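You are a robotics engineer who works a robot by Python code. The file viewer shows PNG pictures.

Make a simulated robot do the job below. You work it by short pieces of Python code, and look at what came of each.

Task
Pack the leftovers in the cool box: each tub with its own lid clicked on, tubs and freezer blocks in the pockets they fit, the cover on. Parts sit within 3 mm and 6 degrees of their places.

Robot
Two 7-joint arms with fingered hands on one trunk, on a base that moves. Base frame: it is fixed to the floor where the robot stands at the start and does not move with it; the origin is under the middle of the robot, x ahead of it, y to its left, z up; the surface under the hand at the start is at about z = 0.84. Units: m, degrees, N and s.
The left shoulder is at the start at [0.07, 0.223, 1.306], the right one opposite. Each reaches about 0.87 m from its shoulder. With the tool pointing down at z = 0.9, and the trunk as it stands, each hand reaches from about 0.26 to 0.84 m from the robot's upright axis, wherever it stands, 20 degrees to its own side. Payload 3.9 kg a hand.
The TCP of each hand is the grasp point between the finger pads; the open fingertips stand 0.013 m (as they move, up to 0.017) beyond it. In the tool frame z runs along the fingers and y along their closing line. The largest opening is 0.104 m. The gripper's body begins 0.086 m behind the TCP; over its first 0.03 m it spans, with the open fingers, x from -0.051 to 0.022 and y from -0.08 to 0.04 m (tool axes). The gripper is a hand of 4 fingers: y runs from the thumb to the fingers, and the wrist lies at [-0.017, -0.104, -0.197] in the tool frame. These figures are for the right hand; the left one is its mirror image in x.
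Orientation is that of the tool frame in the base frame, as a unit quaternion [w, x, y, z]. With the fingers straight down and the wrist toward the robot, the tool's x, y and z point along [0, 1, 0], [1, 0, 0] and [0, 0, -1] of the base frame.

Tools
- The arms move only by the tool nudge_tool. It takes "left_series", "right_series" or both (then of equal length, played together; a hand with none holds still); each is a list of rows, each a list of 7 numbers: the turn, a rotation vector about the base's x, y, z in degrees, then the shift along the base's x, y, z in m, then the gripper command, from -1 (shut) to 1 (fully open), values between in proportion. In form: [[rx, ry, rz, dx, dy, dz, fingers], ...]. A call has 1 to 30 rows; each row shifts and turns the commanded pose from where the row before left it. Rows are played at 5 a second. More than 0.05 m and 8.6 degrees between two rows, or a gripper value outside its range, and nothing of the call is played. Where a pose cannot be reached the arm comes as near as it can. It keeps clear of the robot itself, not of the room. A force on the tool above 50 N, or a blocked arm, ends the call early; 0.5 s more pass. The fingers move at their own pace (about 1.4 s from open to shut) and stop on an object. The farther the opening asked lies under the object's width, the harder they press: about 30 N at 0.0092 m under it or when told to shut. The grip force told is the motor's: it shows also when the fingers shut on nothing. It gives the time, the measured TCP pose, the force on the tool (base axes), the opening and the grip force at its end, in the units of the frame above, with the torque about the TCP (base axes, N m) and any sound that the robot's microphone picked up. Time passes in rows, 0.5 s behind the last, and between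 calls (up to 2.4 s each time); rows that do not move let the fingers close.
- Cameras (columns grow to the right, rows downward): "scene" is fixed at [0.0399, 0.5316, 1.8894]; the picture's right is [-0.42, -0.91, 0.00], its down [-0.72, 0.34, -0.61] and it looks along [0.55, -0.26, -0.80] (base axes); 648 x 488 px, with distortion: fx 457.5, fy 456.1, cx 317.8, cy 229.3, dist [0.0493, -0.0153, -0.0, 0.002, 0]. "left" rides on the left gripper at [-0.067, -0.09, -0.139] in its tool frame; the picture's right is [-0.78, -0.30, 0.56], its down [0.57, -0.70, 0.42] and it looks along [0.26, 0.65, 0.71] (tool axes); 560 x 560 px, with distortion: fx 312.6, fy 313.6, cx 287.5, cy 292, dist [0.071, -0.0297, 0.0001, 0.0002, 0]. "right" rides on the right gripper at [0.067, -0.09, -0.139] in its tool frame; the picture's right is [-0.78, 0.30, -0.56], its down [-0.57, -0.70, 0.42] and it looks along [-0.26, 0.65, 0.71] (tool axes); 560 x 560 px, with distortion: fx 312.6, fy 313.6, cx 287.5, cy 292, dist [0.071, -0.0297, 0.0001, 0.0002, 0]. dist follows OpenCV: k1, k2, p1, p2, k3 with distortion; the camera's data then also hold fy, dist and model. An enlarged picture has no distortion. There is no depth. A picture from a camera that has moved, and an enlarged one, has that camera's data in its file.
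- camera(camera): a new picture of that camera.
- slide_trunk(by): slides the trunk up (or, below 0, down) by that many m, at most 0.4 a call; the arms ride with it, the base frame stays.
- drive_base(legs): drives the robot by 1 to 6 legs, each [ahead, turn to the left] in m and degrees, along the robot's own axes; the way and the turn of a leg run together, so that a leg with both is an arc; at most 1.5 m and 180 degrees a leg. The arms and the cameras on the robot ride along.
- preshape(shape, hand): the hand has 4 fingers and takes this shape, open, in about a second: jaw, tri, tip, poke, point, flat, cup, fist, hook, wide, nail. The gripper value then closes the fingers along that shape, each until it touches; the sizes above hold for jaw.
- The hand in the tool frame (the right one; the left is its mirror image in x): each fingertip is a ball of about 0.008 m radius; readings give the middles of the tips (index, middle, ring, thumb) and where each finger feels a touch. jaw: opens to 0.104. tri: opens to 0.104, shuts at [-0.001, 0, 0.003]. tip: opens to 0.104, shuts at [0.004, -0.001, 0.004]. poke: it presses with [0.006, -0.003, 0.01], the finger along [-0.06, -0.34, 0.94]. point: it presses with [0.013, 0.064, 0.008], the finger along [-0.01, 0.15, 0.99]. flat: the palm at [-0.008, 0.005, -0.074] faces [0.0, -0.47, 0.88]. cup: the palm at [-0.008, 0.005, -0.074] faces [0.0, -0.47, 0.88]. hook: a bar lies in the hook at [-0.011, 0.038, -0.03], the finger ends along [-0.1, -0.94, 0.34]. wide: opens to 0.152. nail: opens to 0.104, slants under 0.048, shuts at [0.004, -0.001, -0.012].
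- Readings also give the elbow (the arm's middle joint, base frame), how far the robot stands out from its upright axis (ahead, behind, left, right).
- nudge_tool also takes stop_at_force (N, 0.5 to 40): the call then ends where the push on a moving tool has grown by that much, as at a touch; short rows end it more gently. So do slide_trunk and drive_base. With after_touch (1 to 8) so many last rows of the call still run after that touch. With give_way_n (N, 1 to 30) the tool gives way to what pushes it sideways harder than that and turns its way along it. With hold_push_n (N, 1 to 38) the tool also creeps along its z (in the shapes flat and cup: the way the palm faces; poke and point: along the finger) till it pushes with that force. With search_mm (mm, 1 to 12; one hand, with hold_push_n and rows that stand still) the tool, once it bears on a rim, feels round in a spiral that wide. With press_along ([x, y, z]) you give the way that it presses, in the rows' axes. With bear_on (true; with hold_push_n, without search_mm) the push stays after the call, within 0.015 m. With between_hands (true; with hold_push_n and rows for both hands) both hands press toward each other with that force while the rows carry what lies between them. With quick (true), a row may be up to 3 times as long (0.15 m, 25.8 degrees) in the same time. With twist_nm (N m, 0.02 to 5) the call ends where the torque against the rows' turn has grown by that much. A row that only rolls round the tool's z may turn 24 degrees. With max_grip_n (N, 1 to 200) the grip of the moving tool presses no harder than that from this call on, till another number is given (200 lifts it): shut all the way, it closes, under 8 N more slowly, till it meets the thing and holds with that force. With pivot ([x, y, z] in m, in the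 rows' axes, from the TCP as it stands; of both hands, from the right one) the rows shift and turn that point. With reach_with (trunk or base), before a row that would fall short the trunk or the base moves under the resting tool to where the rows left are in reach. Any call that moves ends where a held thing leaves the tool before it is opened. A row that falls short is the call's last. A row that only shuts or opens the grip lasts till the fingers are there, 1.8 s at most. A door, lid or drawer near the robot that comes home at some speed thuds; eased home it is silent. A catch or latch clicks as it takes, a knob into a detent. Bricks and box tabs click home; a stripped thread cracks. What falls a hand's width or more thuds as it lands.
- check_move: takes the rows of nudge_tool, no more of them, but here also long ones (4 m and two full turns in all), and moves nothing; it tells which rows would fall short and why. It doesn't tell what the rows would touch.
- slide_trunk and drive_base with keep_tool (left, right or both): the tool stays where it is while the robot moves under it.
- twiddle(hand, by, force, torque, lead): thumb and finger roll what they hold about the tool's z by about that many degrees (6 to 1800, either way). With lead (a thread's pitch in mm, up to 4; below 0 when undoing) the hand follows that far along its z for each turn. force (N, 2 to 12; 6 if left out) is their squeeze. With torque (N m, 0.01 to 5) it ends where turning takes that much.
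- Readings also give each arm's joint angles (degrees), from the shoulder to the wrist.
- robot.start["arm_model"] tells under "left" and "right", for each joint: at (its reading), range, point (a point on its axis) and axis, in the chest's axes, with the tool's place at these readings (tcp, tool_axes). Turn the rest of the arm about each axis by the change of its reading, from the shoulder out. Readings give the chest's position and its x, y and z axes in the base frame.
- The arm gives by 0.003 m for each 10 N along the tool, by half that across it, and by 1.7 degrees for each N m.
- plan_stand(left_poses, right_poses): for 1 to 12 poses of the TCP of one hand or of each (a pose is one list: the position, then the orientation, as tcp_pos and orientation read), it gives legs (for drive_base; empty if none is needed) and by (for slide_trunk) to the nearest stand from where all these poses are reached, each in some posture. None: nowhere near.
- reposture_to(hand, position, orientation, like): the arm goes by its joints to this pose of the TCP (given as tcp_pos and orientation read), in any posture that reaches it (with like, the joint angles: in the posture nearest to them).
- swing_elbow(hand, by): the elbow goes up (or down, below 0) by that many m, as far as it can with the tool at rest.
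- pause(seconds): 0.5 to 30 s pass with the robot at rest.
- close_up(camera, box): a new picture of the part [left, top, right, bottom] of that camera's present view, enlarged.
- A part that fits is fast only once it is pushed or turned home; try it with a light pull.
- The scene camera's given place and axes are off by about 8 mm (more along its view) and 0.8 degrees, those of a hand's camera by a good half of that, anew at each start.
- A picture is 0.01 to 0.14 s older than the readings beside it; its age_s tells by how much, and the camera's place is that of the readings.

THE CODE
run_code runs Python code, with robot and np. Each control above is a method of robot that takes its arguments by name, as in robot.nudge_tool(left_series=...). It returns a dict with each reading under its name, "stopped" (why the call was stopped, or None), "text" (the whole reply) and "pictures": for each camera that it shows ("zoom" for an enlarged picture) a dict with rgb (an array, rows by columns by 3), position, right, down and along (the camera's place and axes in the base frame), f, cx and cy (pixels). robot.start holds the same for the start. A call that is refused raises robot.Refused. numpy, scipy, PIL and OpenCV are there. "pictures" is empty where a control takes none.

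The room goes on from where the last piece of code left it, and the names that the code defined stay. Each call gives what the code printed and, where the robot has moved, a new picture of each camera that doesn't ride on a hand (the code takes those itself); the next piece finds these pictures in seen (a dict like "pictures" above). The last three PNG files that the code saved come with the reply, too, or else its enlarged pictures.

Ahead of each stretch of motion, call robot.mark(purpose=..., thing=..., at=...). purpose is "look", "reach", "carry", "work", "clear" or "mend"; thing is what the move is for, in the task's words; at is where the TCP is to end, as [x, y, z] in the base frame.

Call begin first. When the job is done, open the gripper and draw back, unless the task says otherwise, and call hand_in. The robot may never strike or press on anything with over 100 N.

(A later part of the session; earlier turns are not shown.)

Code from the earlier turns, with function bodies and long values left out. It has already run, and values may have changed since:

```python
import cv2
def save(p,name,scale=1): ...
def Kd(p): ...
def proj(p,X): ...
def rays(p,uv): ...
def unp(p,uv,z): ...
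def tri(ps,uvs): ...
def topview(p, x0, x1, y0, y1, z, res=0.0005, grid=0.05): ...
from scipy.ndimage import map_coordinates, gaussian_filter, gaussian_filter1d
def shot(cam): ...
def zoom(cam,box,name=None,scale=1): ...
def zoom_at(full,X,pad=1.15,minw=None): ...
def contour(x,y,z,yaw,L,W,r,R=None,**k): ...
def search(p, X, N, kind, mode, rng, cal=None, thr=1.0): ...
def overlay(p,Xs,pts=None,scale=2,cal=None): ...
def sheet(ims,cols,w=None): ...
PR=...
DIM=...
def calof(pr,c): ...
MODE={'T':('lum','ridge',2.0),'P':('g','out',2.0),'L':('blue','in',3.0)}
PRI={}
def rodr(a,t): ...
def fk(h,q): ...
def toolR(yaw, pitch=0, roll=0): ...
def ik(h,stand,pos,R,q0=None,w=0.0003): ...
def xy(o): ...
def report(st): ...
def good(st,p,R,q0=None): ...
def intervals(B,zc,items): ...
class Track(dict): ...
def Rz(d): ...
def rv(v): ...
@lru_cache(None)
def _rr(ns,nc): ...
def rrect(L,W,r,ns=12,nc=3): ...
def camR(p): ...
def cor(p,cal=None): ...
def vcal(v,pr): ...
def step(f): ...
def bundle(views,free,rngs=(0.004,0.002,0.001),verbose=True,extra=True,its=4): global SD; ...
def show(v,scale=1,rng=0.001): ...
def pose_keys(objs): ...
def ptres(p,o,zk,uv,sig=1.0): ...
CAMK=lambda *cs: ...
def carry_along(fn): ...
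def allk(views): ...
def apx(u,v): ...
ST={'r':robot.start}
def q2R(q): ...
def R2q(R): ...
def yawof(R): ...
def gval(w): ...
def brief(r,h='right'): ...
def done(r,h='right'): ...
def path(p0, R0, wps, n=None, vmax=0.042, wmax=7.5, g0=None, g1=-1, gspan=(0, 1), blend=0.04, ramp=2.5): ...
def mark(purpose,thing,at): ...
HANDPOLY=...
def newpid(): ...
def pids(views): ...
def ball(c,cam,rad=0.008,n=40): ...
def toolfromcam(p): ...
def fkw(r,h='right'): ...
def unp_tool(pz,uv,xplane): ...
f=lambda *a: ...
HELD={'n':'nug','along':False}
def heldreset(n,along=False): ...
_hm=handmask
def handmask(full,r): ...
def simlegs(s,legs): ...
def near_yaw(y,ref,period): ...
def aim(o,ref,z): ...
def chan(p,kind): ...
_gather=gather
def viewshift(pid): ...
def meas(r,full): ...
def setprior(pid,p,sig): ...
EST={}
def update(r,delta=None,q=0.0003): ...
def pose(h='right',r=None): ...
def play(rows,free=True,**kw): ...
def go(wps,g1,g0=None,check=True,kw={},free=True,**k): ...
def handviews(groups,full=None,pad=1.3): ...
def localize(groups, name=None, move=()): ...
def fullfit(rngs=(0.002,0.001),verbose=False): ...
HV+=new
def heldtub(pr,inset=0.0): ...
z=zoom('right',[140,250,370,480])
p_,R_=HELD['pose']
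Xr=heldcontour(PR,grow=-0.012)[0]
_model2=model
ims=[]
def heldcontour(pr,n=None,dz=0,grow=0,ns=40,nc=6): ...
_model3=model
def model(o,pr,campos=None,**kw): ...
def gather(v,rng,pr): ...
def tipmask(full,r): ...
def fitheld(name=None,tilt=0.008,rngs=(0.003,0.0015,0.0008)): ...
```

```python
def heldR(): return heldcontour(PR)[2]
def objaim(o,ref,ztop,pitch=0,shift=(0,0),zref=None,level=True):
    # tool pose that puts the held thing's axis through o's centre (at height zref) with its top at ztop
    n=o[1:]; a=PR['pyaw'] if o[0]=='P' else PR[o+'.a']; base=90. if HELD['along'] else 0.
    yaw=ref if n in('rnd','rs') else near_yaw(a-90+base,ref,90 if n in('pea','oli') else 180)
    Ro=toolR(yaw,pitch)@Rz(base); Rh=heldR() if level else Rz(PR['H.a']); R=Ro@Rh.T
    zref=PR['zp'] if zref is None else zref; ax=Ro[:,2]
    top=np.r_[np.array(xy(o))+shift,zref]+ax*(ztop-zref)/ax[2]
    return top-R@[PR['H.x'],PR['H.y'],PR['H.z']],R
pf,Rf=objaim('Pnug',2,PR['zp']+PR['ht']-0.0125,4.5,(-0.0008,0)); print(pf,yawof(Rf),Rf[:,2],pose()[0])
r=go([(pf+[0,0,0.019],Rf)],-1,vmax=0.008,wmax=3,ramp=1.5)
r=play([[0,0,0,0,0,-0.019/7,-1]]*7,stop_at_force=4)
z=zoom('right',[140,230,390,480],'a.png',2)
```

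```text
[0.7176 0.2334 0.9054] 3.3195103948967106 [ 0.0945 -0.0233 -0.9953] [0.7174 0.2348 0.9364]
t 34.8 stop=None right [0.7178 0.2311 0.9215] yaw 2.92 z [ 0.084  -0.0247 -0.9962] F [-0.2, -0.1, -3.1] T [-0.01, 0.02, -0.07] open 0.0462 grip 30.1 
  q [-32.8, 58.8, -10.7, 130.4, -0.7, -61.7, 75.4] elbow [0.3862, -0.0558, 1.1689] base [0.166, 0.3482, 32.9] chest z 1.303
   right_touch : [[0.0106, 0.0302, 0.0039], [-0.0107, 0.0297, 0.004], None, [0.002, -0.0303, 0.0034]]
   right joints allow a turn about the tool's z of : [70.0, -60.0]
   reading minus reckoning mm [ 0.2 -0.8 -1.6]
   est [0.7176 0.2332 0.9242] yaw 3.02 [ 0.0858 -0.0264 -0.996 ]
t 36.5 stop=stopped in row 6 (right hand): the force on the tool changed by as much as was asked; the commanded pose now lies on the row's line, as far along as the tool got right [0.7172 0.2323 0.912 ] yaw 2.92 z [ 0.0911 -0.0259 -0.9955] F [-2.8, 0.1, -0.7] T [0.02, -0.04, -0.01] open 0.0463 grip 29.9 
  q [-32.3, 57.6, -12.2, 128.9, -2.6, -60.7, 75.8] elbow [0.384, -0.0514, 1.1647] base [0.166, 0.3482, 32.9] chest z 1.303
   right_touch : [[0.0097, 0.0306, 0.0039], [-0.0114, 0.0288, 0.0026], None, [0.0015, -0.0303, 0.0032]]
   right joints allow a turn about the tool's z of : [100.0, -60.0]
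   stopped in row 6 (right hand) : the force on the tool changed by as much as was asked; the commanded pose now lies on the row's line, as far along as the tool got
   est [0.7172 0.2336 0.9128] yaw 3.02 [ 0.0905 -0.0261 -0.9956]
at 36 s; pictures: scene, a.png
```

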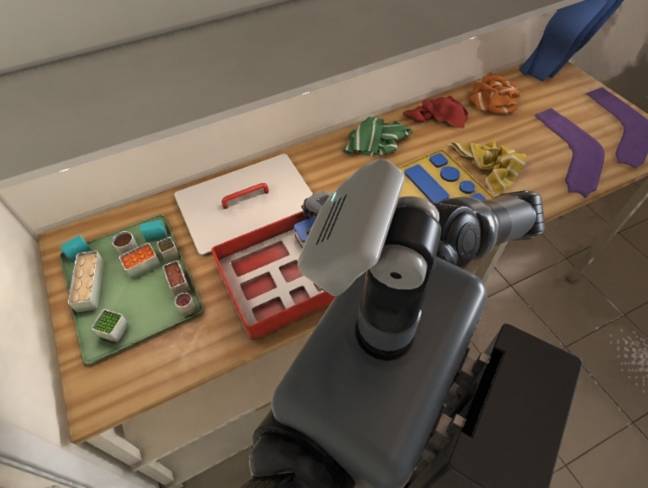

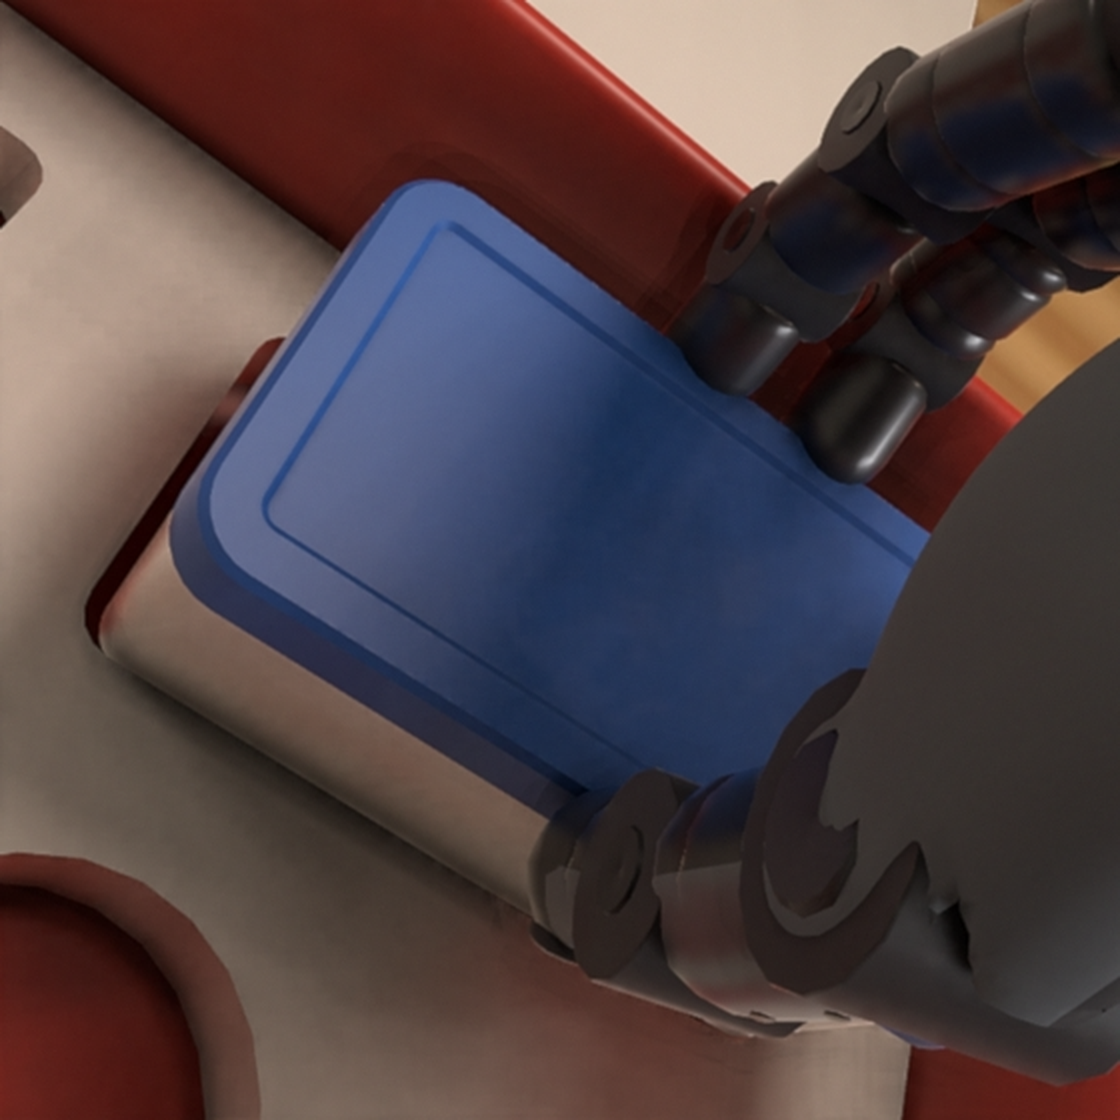

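```python
new=localize([['Plong'],['Prnd'],['Ppea'],['Bin']])
vh=fitheld(tilt=0.02)
def where(o):
    p,R=pose(); Rh=R@heldR(); top=p+R@[PR['H.x'],PR['H.y'],PR['H.z']]; ax=Rh[:,2]; bot=top+ax*PR['ht']; at=top+ax*(PR['zp']-top[2])/ax[2]
    print('top',top,'bottom depth in pocket mm %.1f'%((PR['zp']-bot[2])*1000),'axis offset at foam mm',((at[:2]-xy(o))*1000).round(1),'yaw off %.2f'%(near_yaw(yawof(Rh)+90-PR['pyaw'],0,90)),'lean',np.degrees(ax[:2]).round(1))
where('Pnug')
z=zoom('right',[260,210,400,350]); p,R=pose(); pc,_=toolfromcam(EST['full'])
X=contour(PR['box.x'],PR['box.y'],PR['zr'],PR['pyaw'],PR['Li'],PR['Wi'],PR['ri'],ns=150)[0]+(pc-p)
X=X[X[:,0]>0.75]
save(overlay(z,[X]+[ball(pc+R@np.array(t),cor(z)['position']) for t in ST['r']['right_fingertips'][:2]],scale=2),'a.png')
print('rim in tool',((X-pc)@R)[np.argmin(abs(((X-pc)@R)[:,0]+0.011))])
```

```text
v9_ Plong:29/0.08 Prnd:49/0.10 Ppea:20/0.09 Bin:13/0.04
localized [0.7165 0.2341 0.913 ] shift mm [-0.63  0.5   0.2 ] rot [ 0.01 -0.   -0.01] sd [0.23 0.22 0.24]
right H:46/0.08 HU:43/0.07
held: H.x=0.18(0.22) H.y=-1.00(0.20) H.z=2.25(0.31) H.a=1.44(0.30) H.rx=0.46(0.20) H.ry=0.48(0.36)
top [0.7157 0.2342 0.9107] bottom depth in pocket mm 5.0 axis offset at foam mm [-1.5 -0.8] yaw off 0.04 lean [ 4.7 -1. ]
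rim in tool [-0.012   0.0516 -0.    ]
at 36 s; pictures: a.png
```

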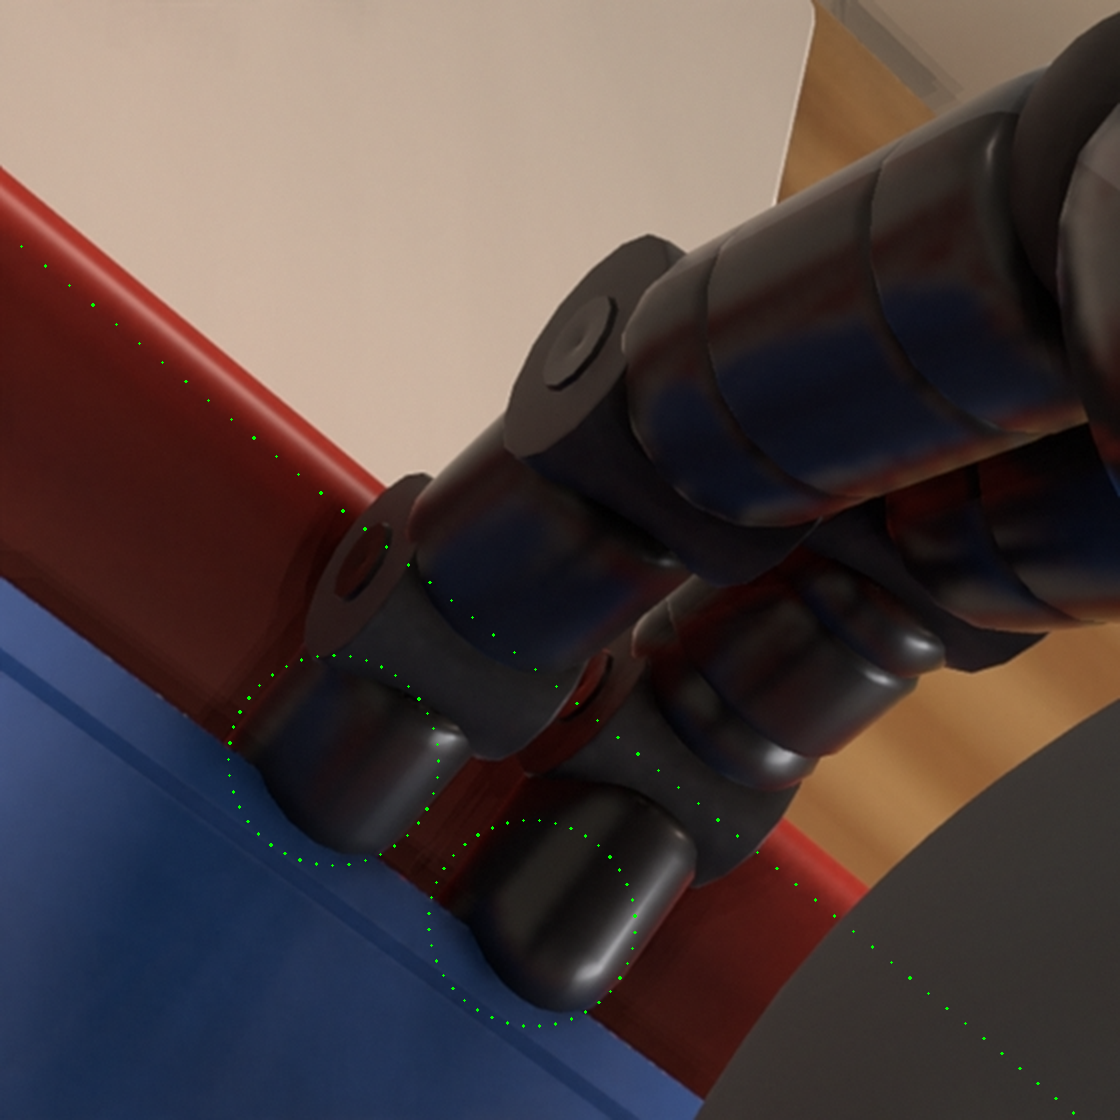

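```python
mark('clear','nugget tub',pose()[0]+[-0.004,0,0.06])
r=play([[0,0,0,-0.004,0,0.001,gval(0.063)],[0,0,0,0,0,0,gval(0.063)]])
print(r['right_fingertips'])
z=zoom('right',[140,230,390,480],'a.png',2)
```

```text
t 37.4 stop=None right [0.7131 0.2316 0.9123] yaw 2.92 z [ 0.0884 -0.0288 -0.9957] F [-0.5, 1.5, -0.1] T [-0.01, 0.03, 0.0] open 0.0603 grip 0.1 
  q [-33.1, 57.5, -11.9, 129.6, -3.0, -60.9, 75.9] elbow [0.3811, -0.0543, 1.1651] base [0.166, 0.3482, 32.9] chest z 1.303
   right joints allow a turn about the tool's z of : [100.0, -60.0]
   reading minus reckoning mm [ 0.4 -1.4 -0.7]
   est [0.7126 0.2339 0.9139] yaw 2.92 [ 0.0894 -0.0248 -0.9957]
[[0.0099, 0.0383, 0.0035], [-0.0105, 0.0381, 0.0023], [-0.0298, -0.0042, -0.064], [0.0014, -0.0396, 0.0029]]
at 37 s; pictures: scene, a.png
```

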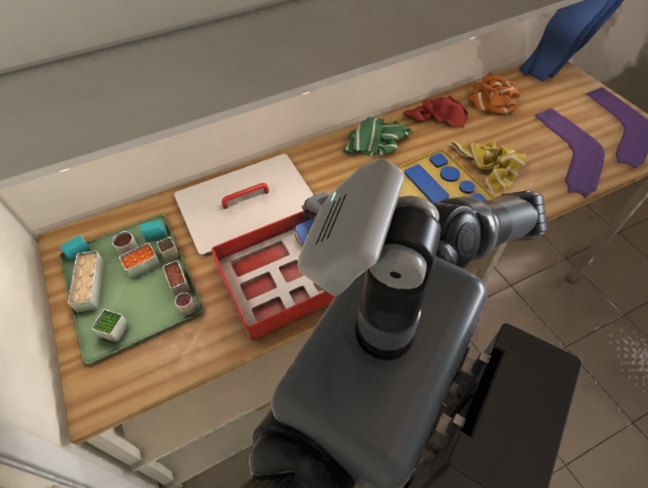

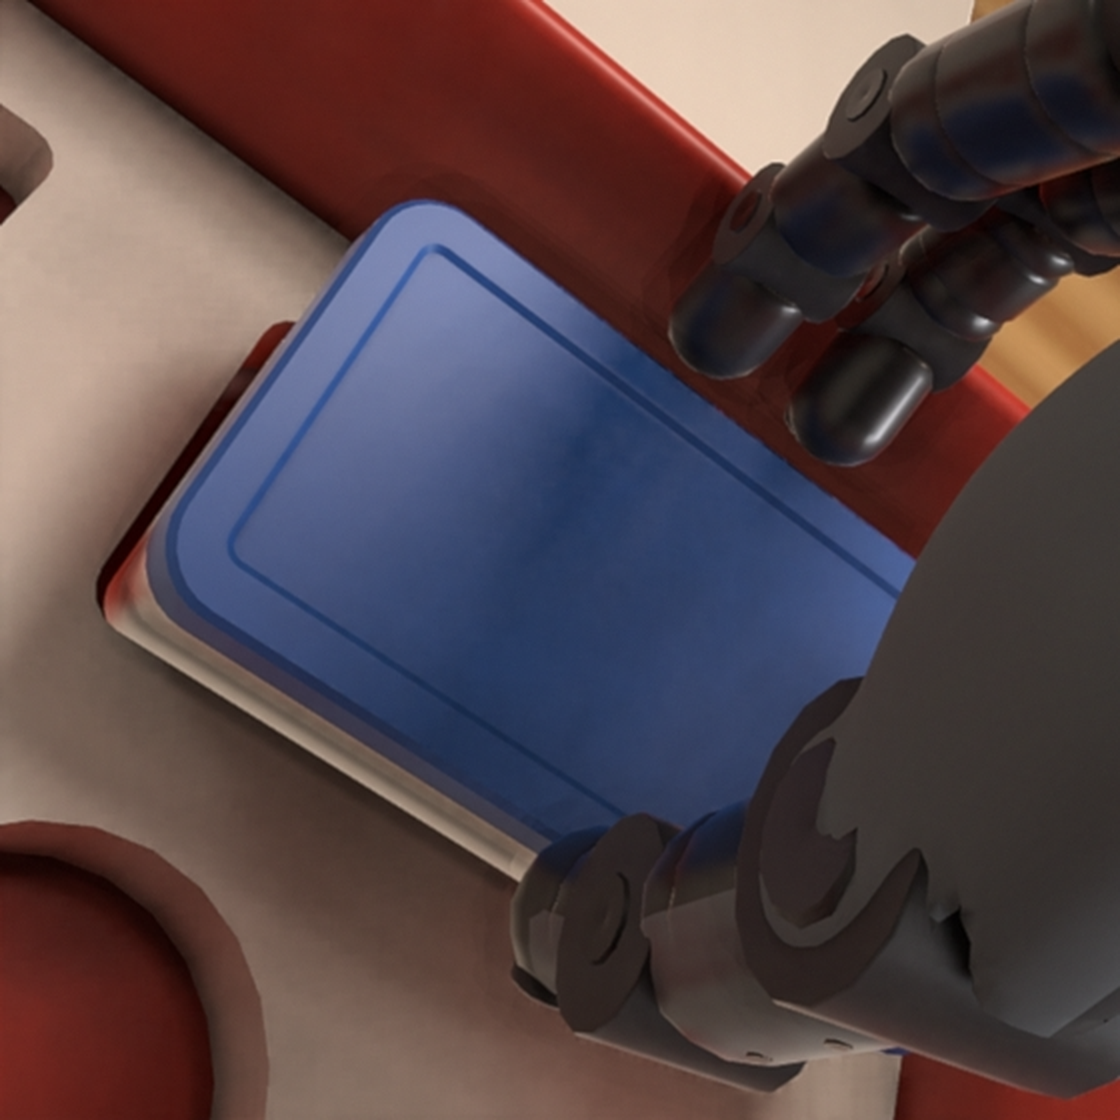

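```python
def seated(n,along=False,name=None,guess=None,zoomto=True):
    # fit the free-standing lid of tub n, starting from its seated pose; prints its pose in the map
    keep={k:PR[k] for k in PR if k.startswith('H.')}; kh=dict(HELD); HELD.update(n=n,along=False,tub=False)
    full=EST['full']; pc=toolfromcam(full)[0]; off=pc-EST['p']
    top=np.r_[xy('P'+n),ZSEAT]+off; R0=toolR(PR['pyaw']-90); HELD['pose']=(top,R0)
    PR.update({'H.x':0,'H.y':0,'H.z':0,'H.a':0,'H.rx':0,'H.ry':0}); PR.update(guess or {})
    X=model('H',PR,cor(full)['position'])[0]; v=dict(p=zoom_at(full,X,1.25),objs=['H'],mask=_hm(full,ST['r']),w=2)
    PRI.update({'H.z':(0,0.01),'H.rx':(0,0.1),'H.ry':(0,0.1)}); PRI['H.a']=(0,0.01 if n in('rnd','rs') else 3)
    bundle([v],['H.x','H.y','H.z','H.a','H.rx','H.ry'],rngs=(0.008,0.004,0.002,0.001),extra=False,its=6)
    print(n,'lid off its seat (x: left, y: far, z: down; mm, deg): '+' '.join('%s=%.1f(%.1f)'%(k[2:],PR[k]*s,SD[k]*s) for k,s in zip(SD,(1000,1000,1000,1,57.3,57.3))))
    im=show(v,2 if name else 1); 
    if name: save(im,name)
    PR.update(keep); HELD.clear(); HELD.update(kh); return im
ZSEAT=PR['zp']-0.0155+PR['ht']
HELD['n']=None
new=localize([['Plong'],['Prnd'],['Ppea'],['Bin']])
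_=seated('nug',name='a.png',guess={'H.y':-0.005,'H.z':-0.004})
```

```text
code20:11: RuntimeWarning: invalid value encountered in cast
  u=proj(full,full['position']+rays(pz,m)).round().astype(int).clip(0,559); return M[u[:,1],u[:,0]]==0
v10_ Plong:30/0.05 Prnd:58/0.11 Ppea:22/0.10 Bin:14/0.19
localized [0.7126 0.2334 0.914 ] shift mm [-0.01 -0.5   0.03] rot [-0.    0.01  0.04] sd [0.22 0.22 0.22]
right H:57/0.04
nug lid off its seat (x: left, y: far, z: down; mm, deg): x=-1.2(0.5) y=-12.2(1.8) z=-8.8(3.4) a=-0.0(0.8) rx=-5.0(3.3) ry=0.4(1.0)
at 37 s; pictures: a.png
```

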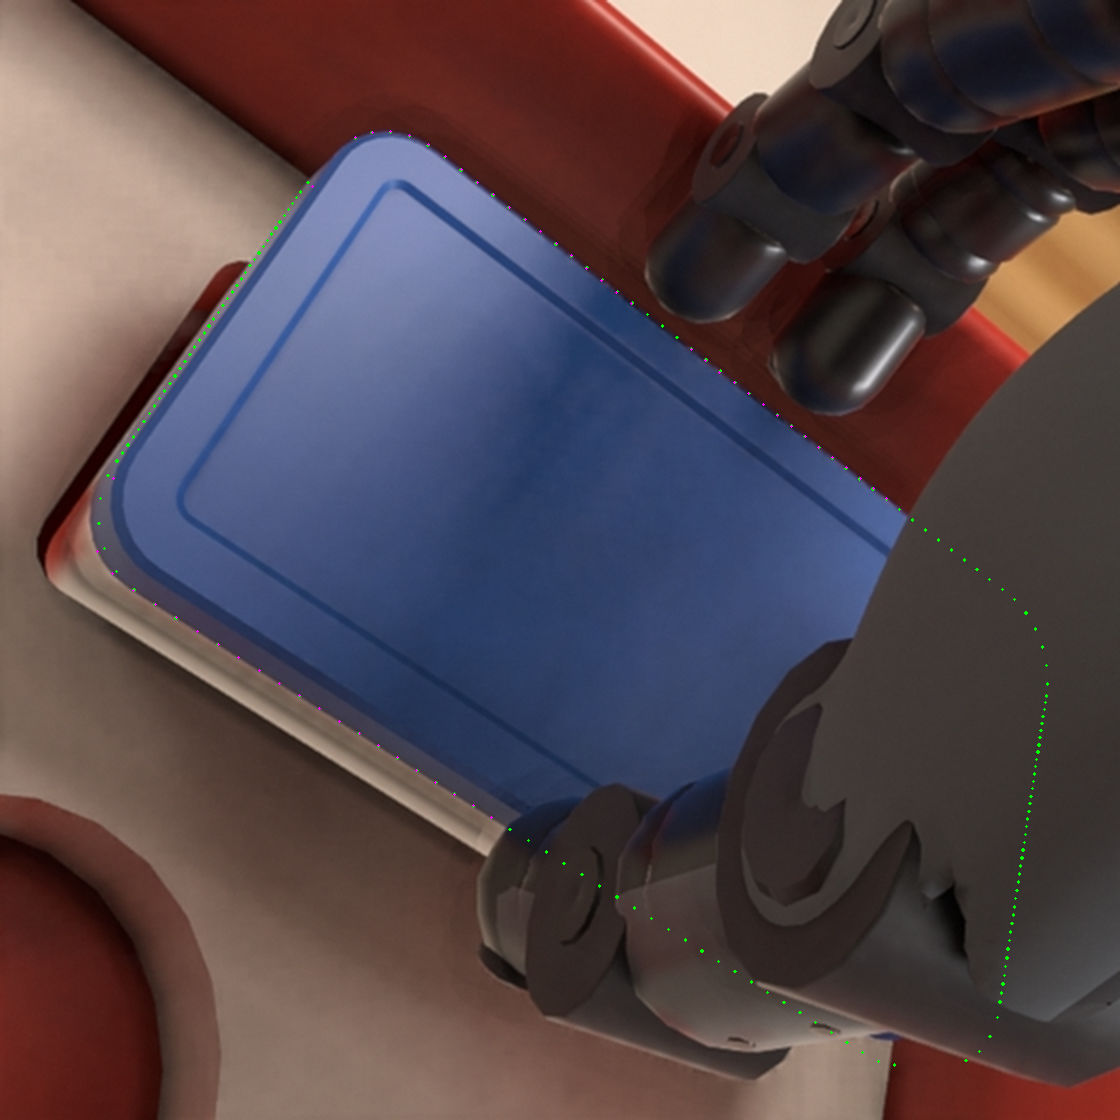

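```python
c=np.array(xy('Pnug')); ypk=PR['pyaw']-90; p,R=pose()
mark('mend','nugget tub',[c[0]-0.002,c[1],ZSEAT+0.011])
r=go([(p+[-0.001,0,0.012],R),([c[0]-0.012,c[1],0.9275],ypk)],gval(0.030),g0=gval(0.063),gspan=(0.4,1),vmax=0.007,wmax=3,ramp=1,blend=0.004)
print(r['right_fingertips'])
p,R=pose(); d=np.array([c[0]-0.002,c[1],ZSEAT+0.012-0.004])-p
r=play([[0,0,0,*(d/7),gval(0.030)]]*7,stop_at_force=7)
new=localize([['Plong'],['Prnd'],['Ppea'],['Bin']])
z=zoom('right',[140,230,390,480],'a.png',2)
```

```text
t 38.9 stop=None right [0.7098 0.232  0.9265] yaw 2.11 z [ 0.0014  0.0014 -1.    ] F [-0.2, 0.4, -1.1] T [0.0, 0.01, 0.02] open 0.0352 grip 1.2 
  q [-33.0, 59.7, -7.8, 132.3, 8.0, -63.7, 73.2] elbow [0.3903, -0.0585, 1.1729] base [0.166, 0.3482, 32.9] chest z 1.303
   right joints allow a turn about the tool's z of : [60.0, -110.0]
   reading minus reckoning mm [ 0.6 -0.5 -0.2]
   est [0.7094 0.234  0.9275] yaw 2.16 [ 0.0037  0.0026 -1.    ]
[[0.0094, 0.0251, 0.0044], [-0.0108, 0.025, 0.0041], [-0.0306, -0.0067, -0.0543], [0.0001, -0.0263, 0.0036]]
t 40.5 stop=None right [0.7199 0.2326 0.9098] yaw 2.11 z [ 0.0014  0.0014 -1.    ] F [-0.9, -0.1, 3.0] T [0.02, 0.05, 0.02] open 0.0289 grip 0.0 
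  q [-30.3, 58.6, -10.3, 128.4, 6.9, -62.0, 73.0] elbow [0.3969, -0.0529, 1.1636] base [0.166, 0.3482, 32.9] chest z 1.3021
   right_touch : [[0.0131, 0.023, 0.013], None, None, [-0.0039, -0.0273, 0.0124]]
   right joints allow a turn about the tool's z of : [100.0, -60.0]
   reading minus reckoning mm [-0.2 -0.   2. ]
   est [0.7192 0.2341 0.9088] yaw 2.17 [ 0.0043  0.0029 -1.    ]
v11_ Plong:29/0.06 Prnd:51/0.11 Ppea:22/0.10 Bin:14/0.10
localized [0.7191 0.2346 0.9106] shift mm [-0.19  0.45  1.71] rot [ 0.01 -0.    0.02] sd [0.23 0.22 0.24]
at 41 s; pictures: scene, a.png
```

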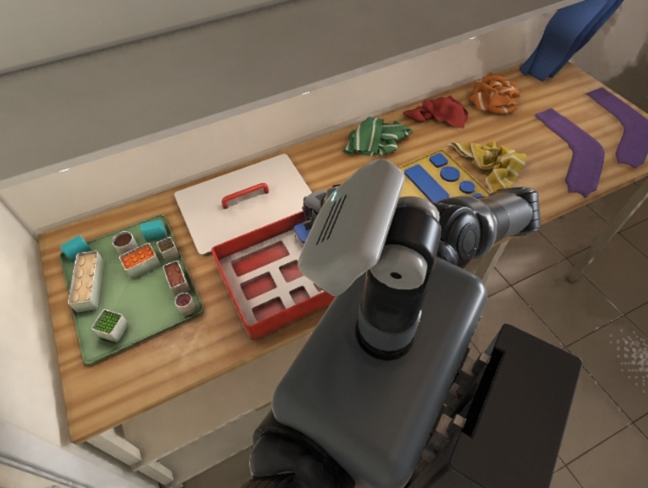

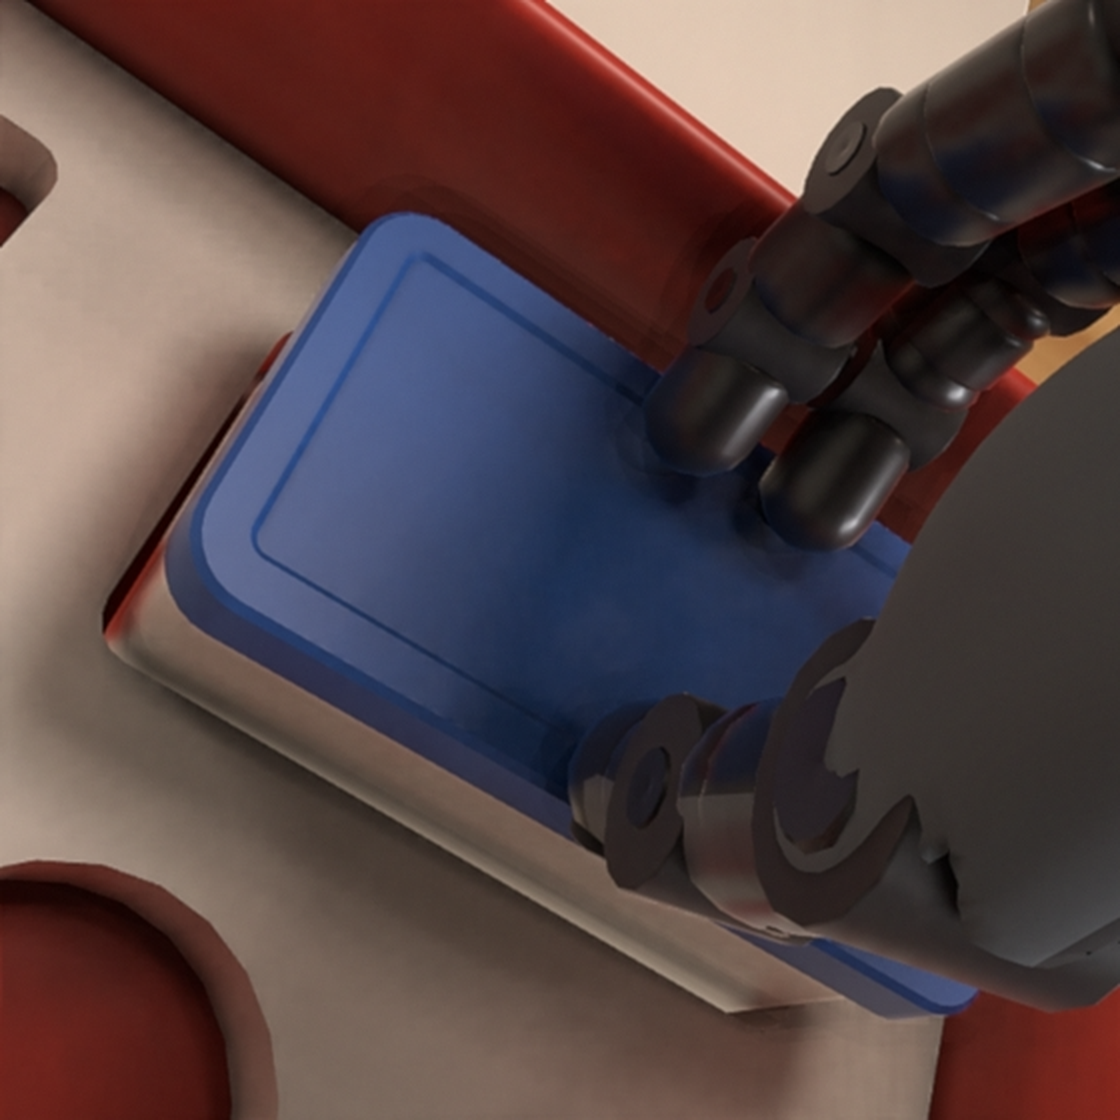

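```python
_=seated('nug')
ZSEAT=0.8985
def drop(o):
    # o has left its place: later pictures must not be fitted to it
    GONE.add(o)
GONE={'Lnug','Tnug'}
p,R=pose(); c=np.array(xy('Llong')); yw=PR['Llong.a']-90
mark('reach','lid of the long tub',[*c,0.857])
r=go([(p+[-0.002,0,0.05],R),((0.745,0.06,0.965),-40),([c[0],c[1]+0.01,0.93],yw+3),([*c,0.905],yw)],gval(0.07),g0=gval(0.03),gspan=(0.2,0.9),blend=0.03)
r=done(robot.preshape(shape='tip',hand='right')); update(r,np.zeros(3),0.0001); print(r['right_fingertips'])
save(EST['full'],'a.png',2)
```

```text
right H:48/0.01
nug lid off its seat (x: left, y: far, z: down; mm, deg): x=-0.7(0.4) y=-0.1(1.5) z=1.5(3.4) a=-1.3(0.6) rx=0.5(2.9) ry=0.1(1.0)
t 44.1 stop=None right [ 0.755  -0.15    0.9026] yaw -86.68 z [-0.0041  0.0039 -1.    ] F [0.9, -0.3, 0.1] T [0.05, -0.02, 0.0] open 0.0707 grip 0.2 
  q [-28.0, 49.8, 20.8, 89.4, 19.7, -86.5, 101.8] elbow [0.3887, -0.0382, 1.1381] base [0.166, 0.3482, 32.9] chest z 1.302
   right joints allow a turn about the tool's z of : [90.0, -80.0]
   reading minus reckoning mm [ 1.4  0.7 -1.3]
   est [ 0.7549 -0.1499  0.9041] yaw -86.67 [-0.0051  0.0061 -1.    ]
t 45.0 stop=None right [ 0.755  -0.1498  0.9028] yaw -86.68 z [-0.0041  0.0039 -1.    ] F [-0.4, 0.5, 0.7] T [-0.02, 0.0, 0.0] open 0.0969 grip 0.0 
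  q [-28.1, 49.8, 20.8, 89.5, 19.7, -86.5, 101.9] elbow [0.3887, -0.0382, 1.1381] base [0.166, 0.3482, 32.9] chest z 1.302
   reading minus reckoning mm [ 0.4  0.4 -0.1]
[[0.0125, 0.0577, 0.0027], [-0.011, -0.003, -0.0408], [-0.0306, -0.0067, -0.0543], [-0.0002, -0.0604, 0.0008]]
at 45 s; pictures: scene, a.png
```

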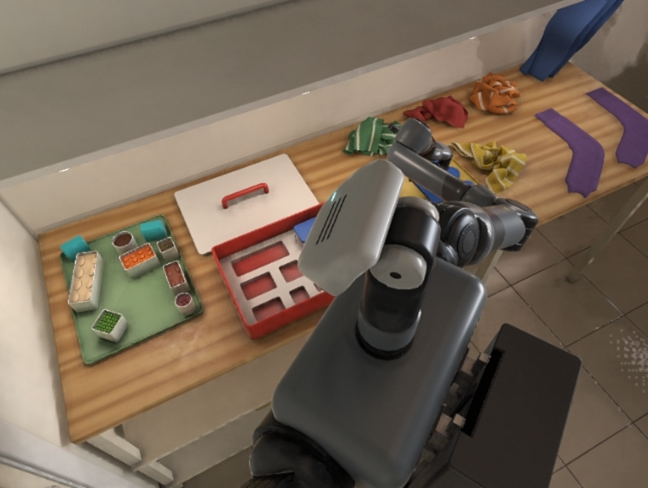

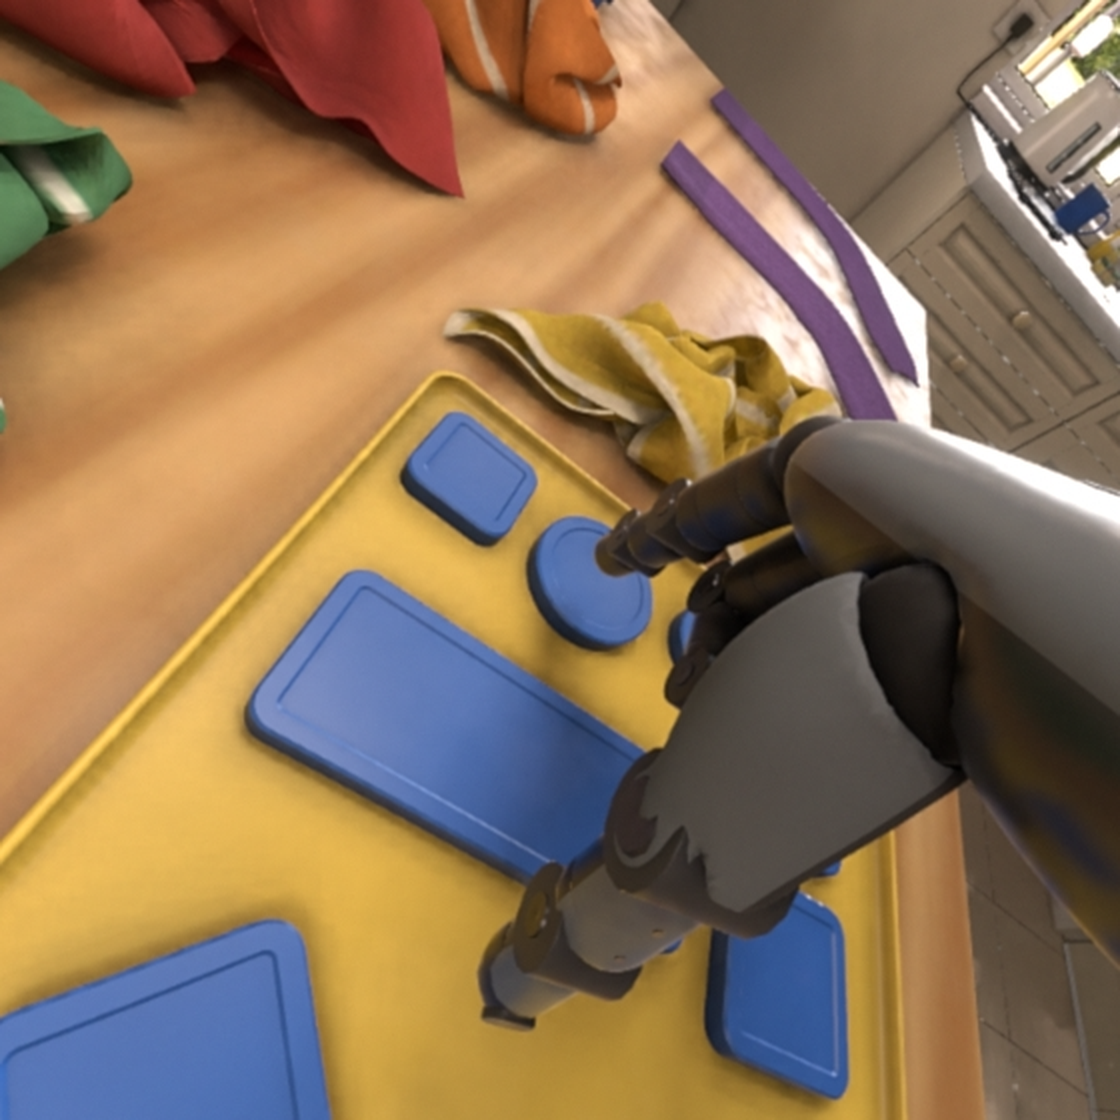

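```python
new=localize([['Llong'],['Loli'],['Lrnd'],['Lcar'],['Lpea']]); HV+=new
ZG=0.8562
def tipgrasp(o,ref,along=False,skew=8.2,cx=0.005,dy=0.0):
    n=o[1:]; ax=ref if n in('rnd','rs') else near_yaw(PR[o+'.a']-(0 if along else 90),ref,90 if n in('pea','oli') else 180)
    R=toolR(ax-skew); return np.r_[xy(o),ZG]-R@[cx,0.0004+dy,0],R
p,R=tipgrasp('Llong',-86); print(p,yawof(R))
r=go([(p+[0,0,0.018],R),(p,R)],gval(0.069),g0=gval(0.09),gspan=(0,0.45),vmax=0.014,wmax=4,blend=0.008,ramp=2)
print(r['right_fingertips'])
z=zoom('right',[110,210,390,490],'a.png',2)
```

```text
v12_ Llong:23/0.14 Loli:59/0.13 Lrnd:44/0.07 Lcar:8/0.33 Lpea:38/0.10
localized [ 0.7548 -0.1499  0.903 ] shift mm [-0.25 -0.2  -1.  ] rot [ 0.   -0.01 -0.03] sd [0.28 0.27 0.21]
[ 0.7489 -0.1496  0.8562] -94.57175912489778
t 49.0 stop=None right [ 0.75   -0.1538  0.8562] yaw -94.47 z [-0.0002 -0.006  -1.    ] F [-0.3, 0.4, 2.7] T [-0.04, -0.01, -0.04] open 0.0703 grip 0.1 
  q [-22.8, 47.7, 15.5, 80.9, 17.1, -85.3, 109.3] elbow [0.4023, -0.0227, 1.1233] base [0.166, 0.3482, 32.9] chest z 1.3029
   right_touch : [[0.0148, 0.0438, 0.0136], None, None, [0.0046, -0.0491, 0.0123]]
   right joints allow a turn about the tool's z of : [70.0, -150.0]
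   reading minus reckoning mm [ 0.9 -3.   1. ]
   est [ 0.7491 -0.1502  0.8564] yaw -94.40 [ 0.0012 -0.0059 -1.    ]
[[0.0117, 0.041, 0.0029], [-0.0116, -0.0032, -0.0462], [-0.0306, -0.0067, -0.0543], [0.0, -0.0437, 0.0034]]
at 49 s; pictures: scene, a.png
```

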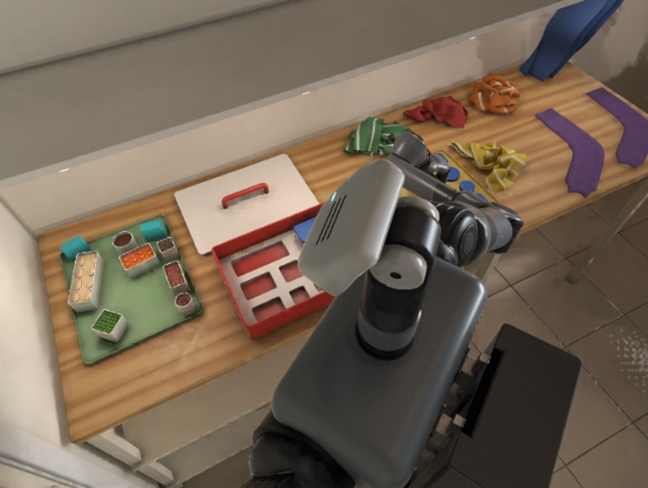

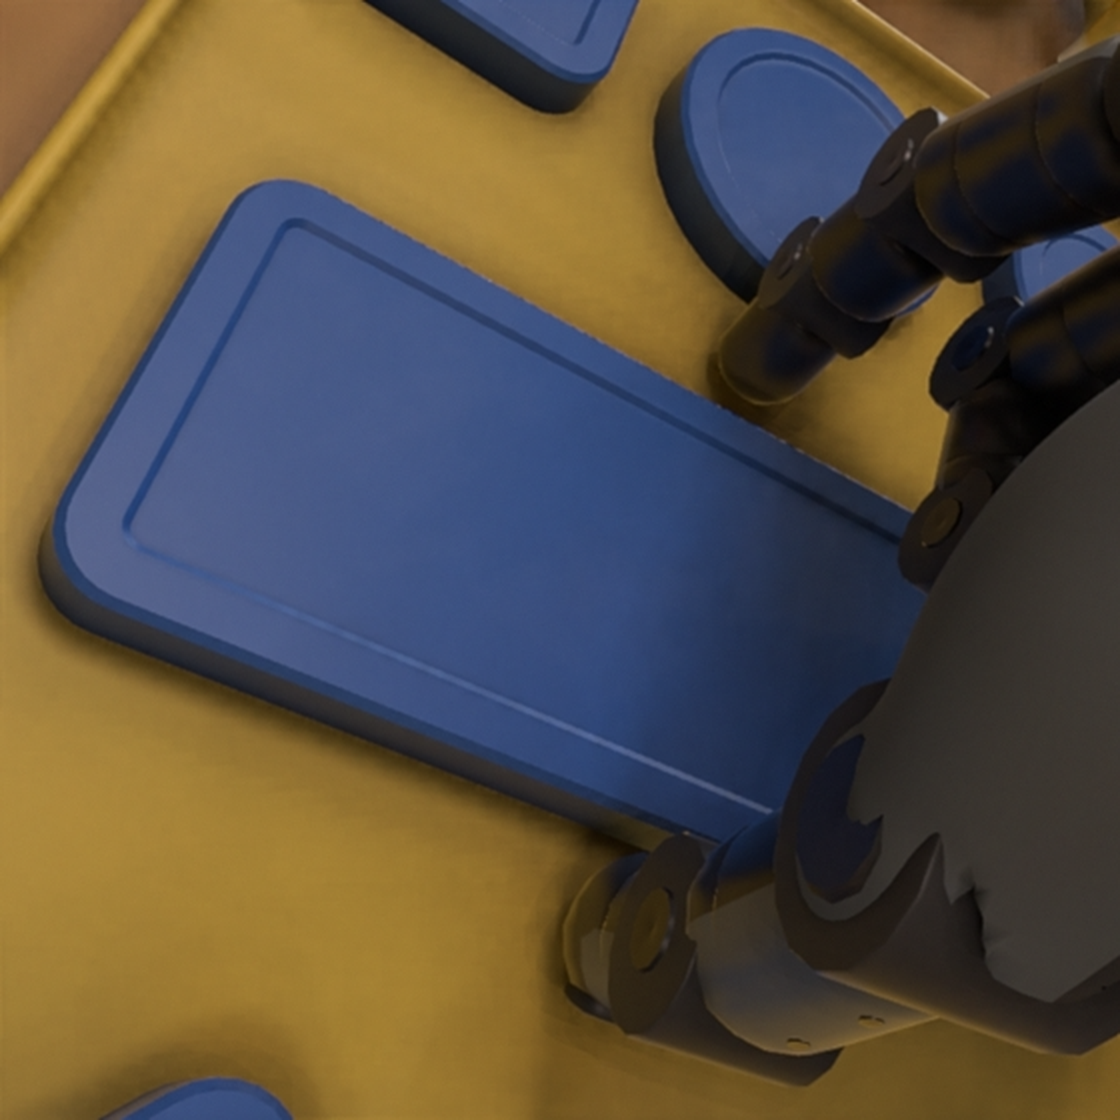

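```python
new=localize([['Llong'],['Loli'],['Lrnd'],['Lpea']]); HV+=new
r=play([[0,0,0,0,0,0,-1]])
print(r['right_fingertips'])
heldreset('long'); HELD['tub']=False; PR.update({'H.x':0.005,'H.a':-8.2}); drop('Llong')
vh=fitheld('a.png',tilt=0.005,rngs=(0.005,0.002,0.0008))
```

```text
v13_ Llong:20/0.10 Loli:58/0.14 Lrnd:29/0.08 Lpea:42/0.08
localized [ 0.7496 -0.1526  0.8566] shift mm [ 0.48 -2.38  0.17] rot [-0.    0.01  0.  ] sd [0.25 0.24 0.19]
t 49.7 stop=None right [ 0.75   -0.1537  0.8564] yaw -94.47 z [-0.0002 -0.006  -1.    ] F [-0.4, 0.6, 2.9] T [0.0, -0.01, 0.01] open 0.0612 grip 0.0 
  q [-22.8, 47.7, 15.5, 81.0, 17.1, -85.3, 109.3] elbow [0.4023, -0.0227, 1.1233] base [0.166, 0.3482, 32.9] chest z 1.3029
   left_mean force : [-0.05, -0.01, -0.23]
   right_mean force : [0.05, 0.02, 2.73]
   right_touch : [[0.015, 0.0378, 0.0131], None, None, [0.0044, -0.0447, 0.0129]]
   right joints allow a turn about the tool's z of : [70.0, -150.0]
   reading minus reckoning mm [0.2 0.1 0.8]
   est [ 0.7496 -0.1526  0.8567] yaw -94.41 [ 0.0022 -0.0059 -1.    ]
[[0.0106, 0.036, 0.0038], [-0.0119, -0.0045, -0.0465], [-0.0306, -0.0067, -0.0543], [-0.0003, -0.0408, 0.0027]]
right H:64/0.01
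held: H.x=4.31(0.09) H.y=-2.44(0.43) H.z=2.01(0.50) H.a=-8.01(0.24) H.rx=-0.00(0.28) H.ry=-0.03(0.25)
at 50 s; pictures: scene, a.png
```

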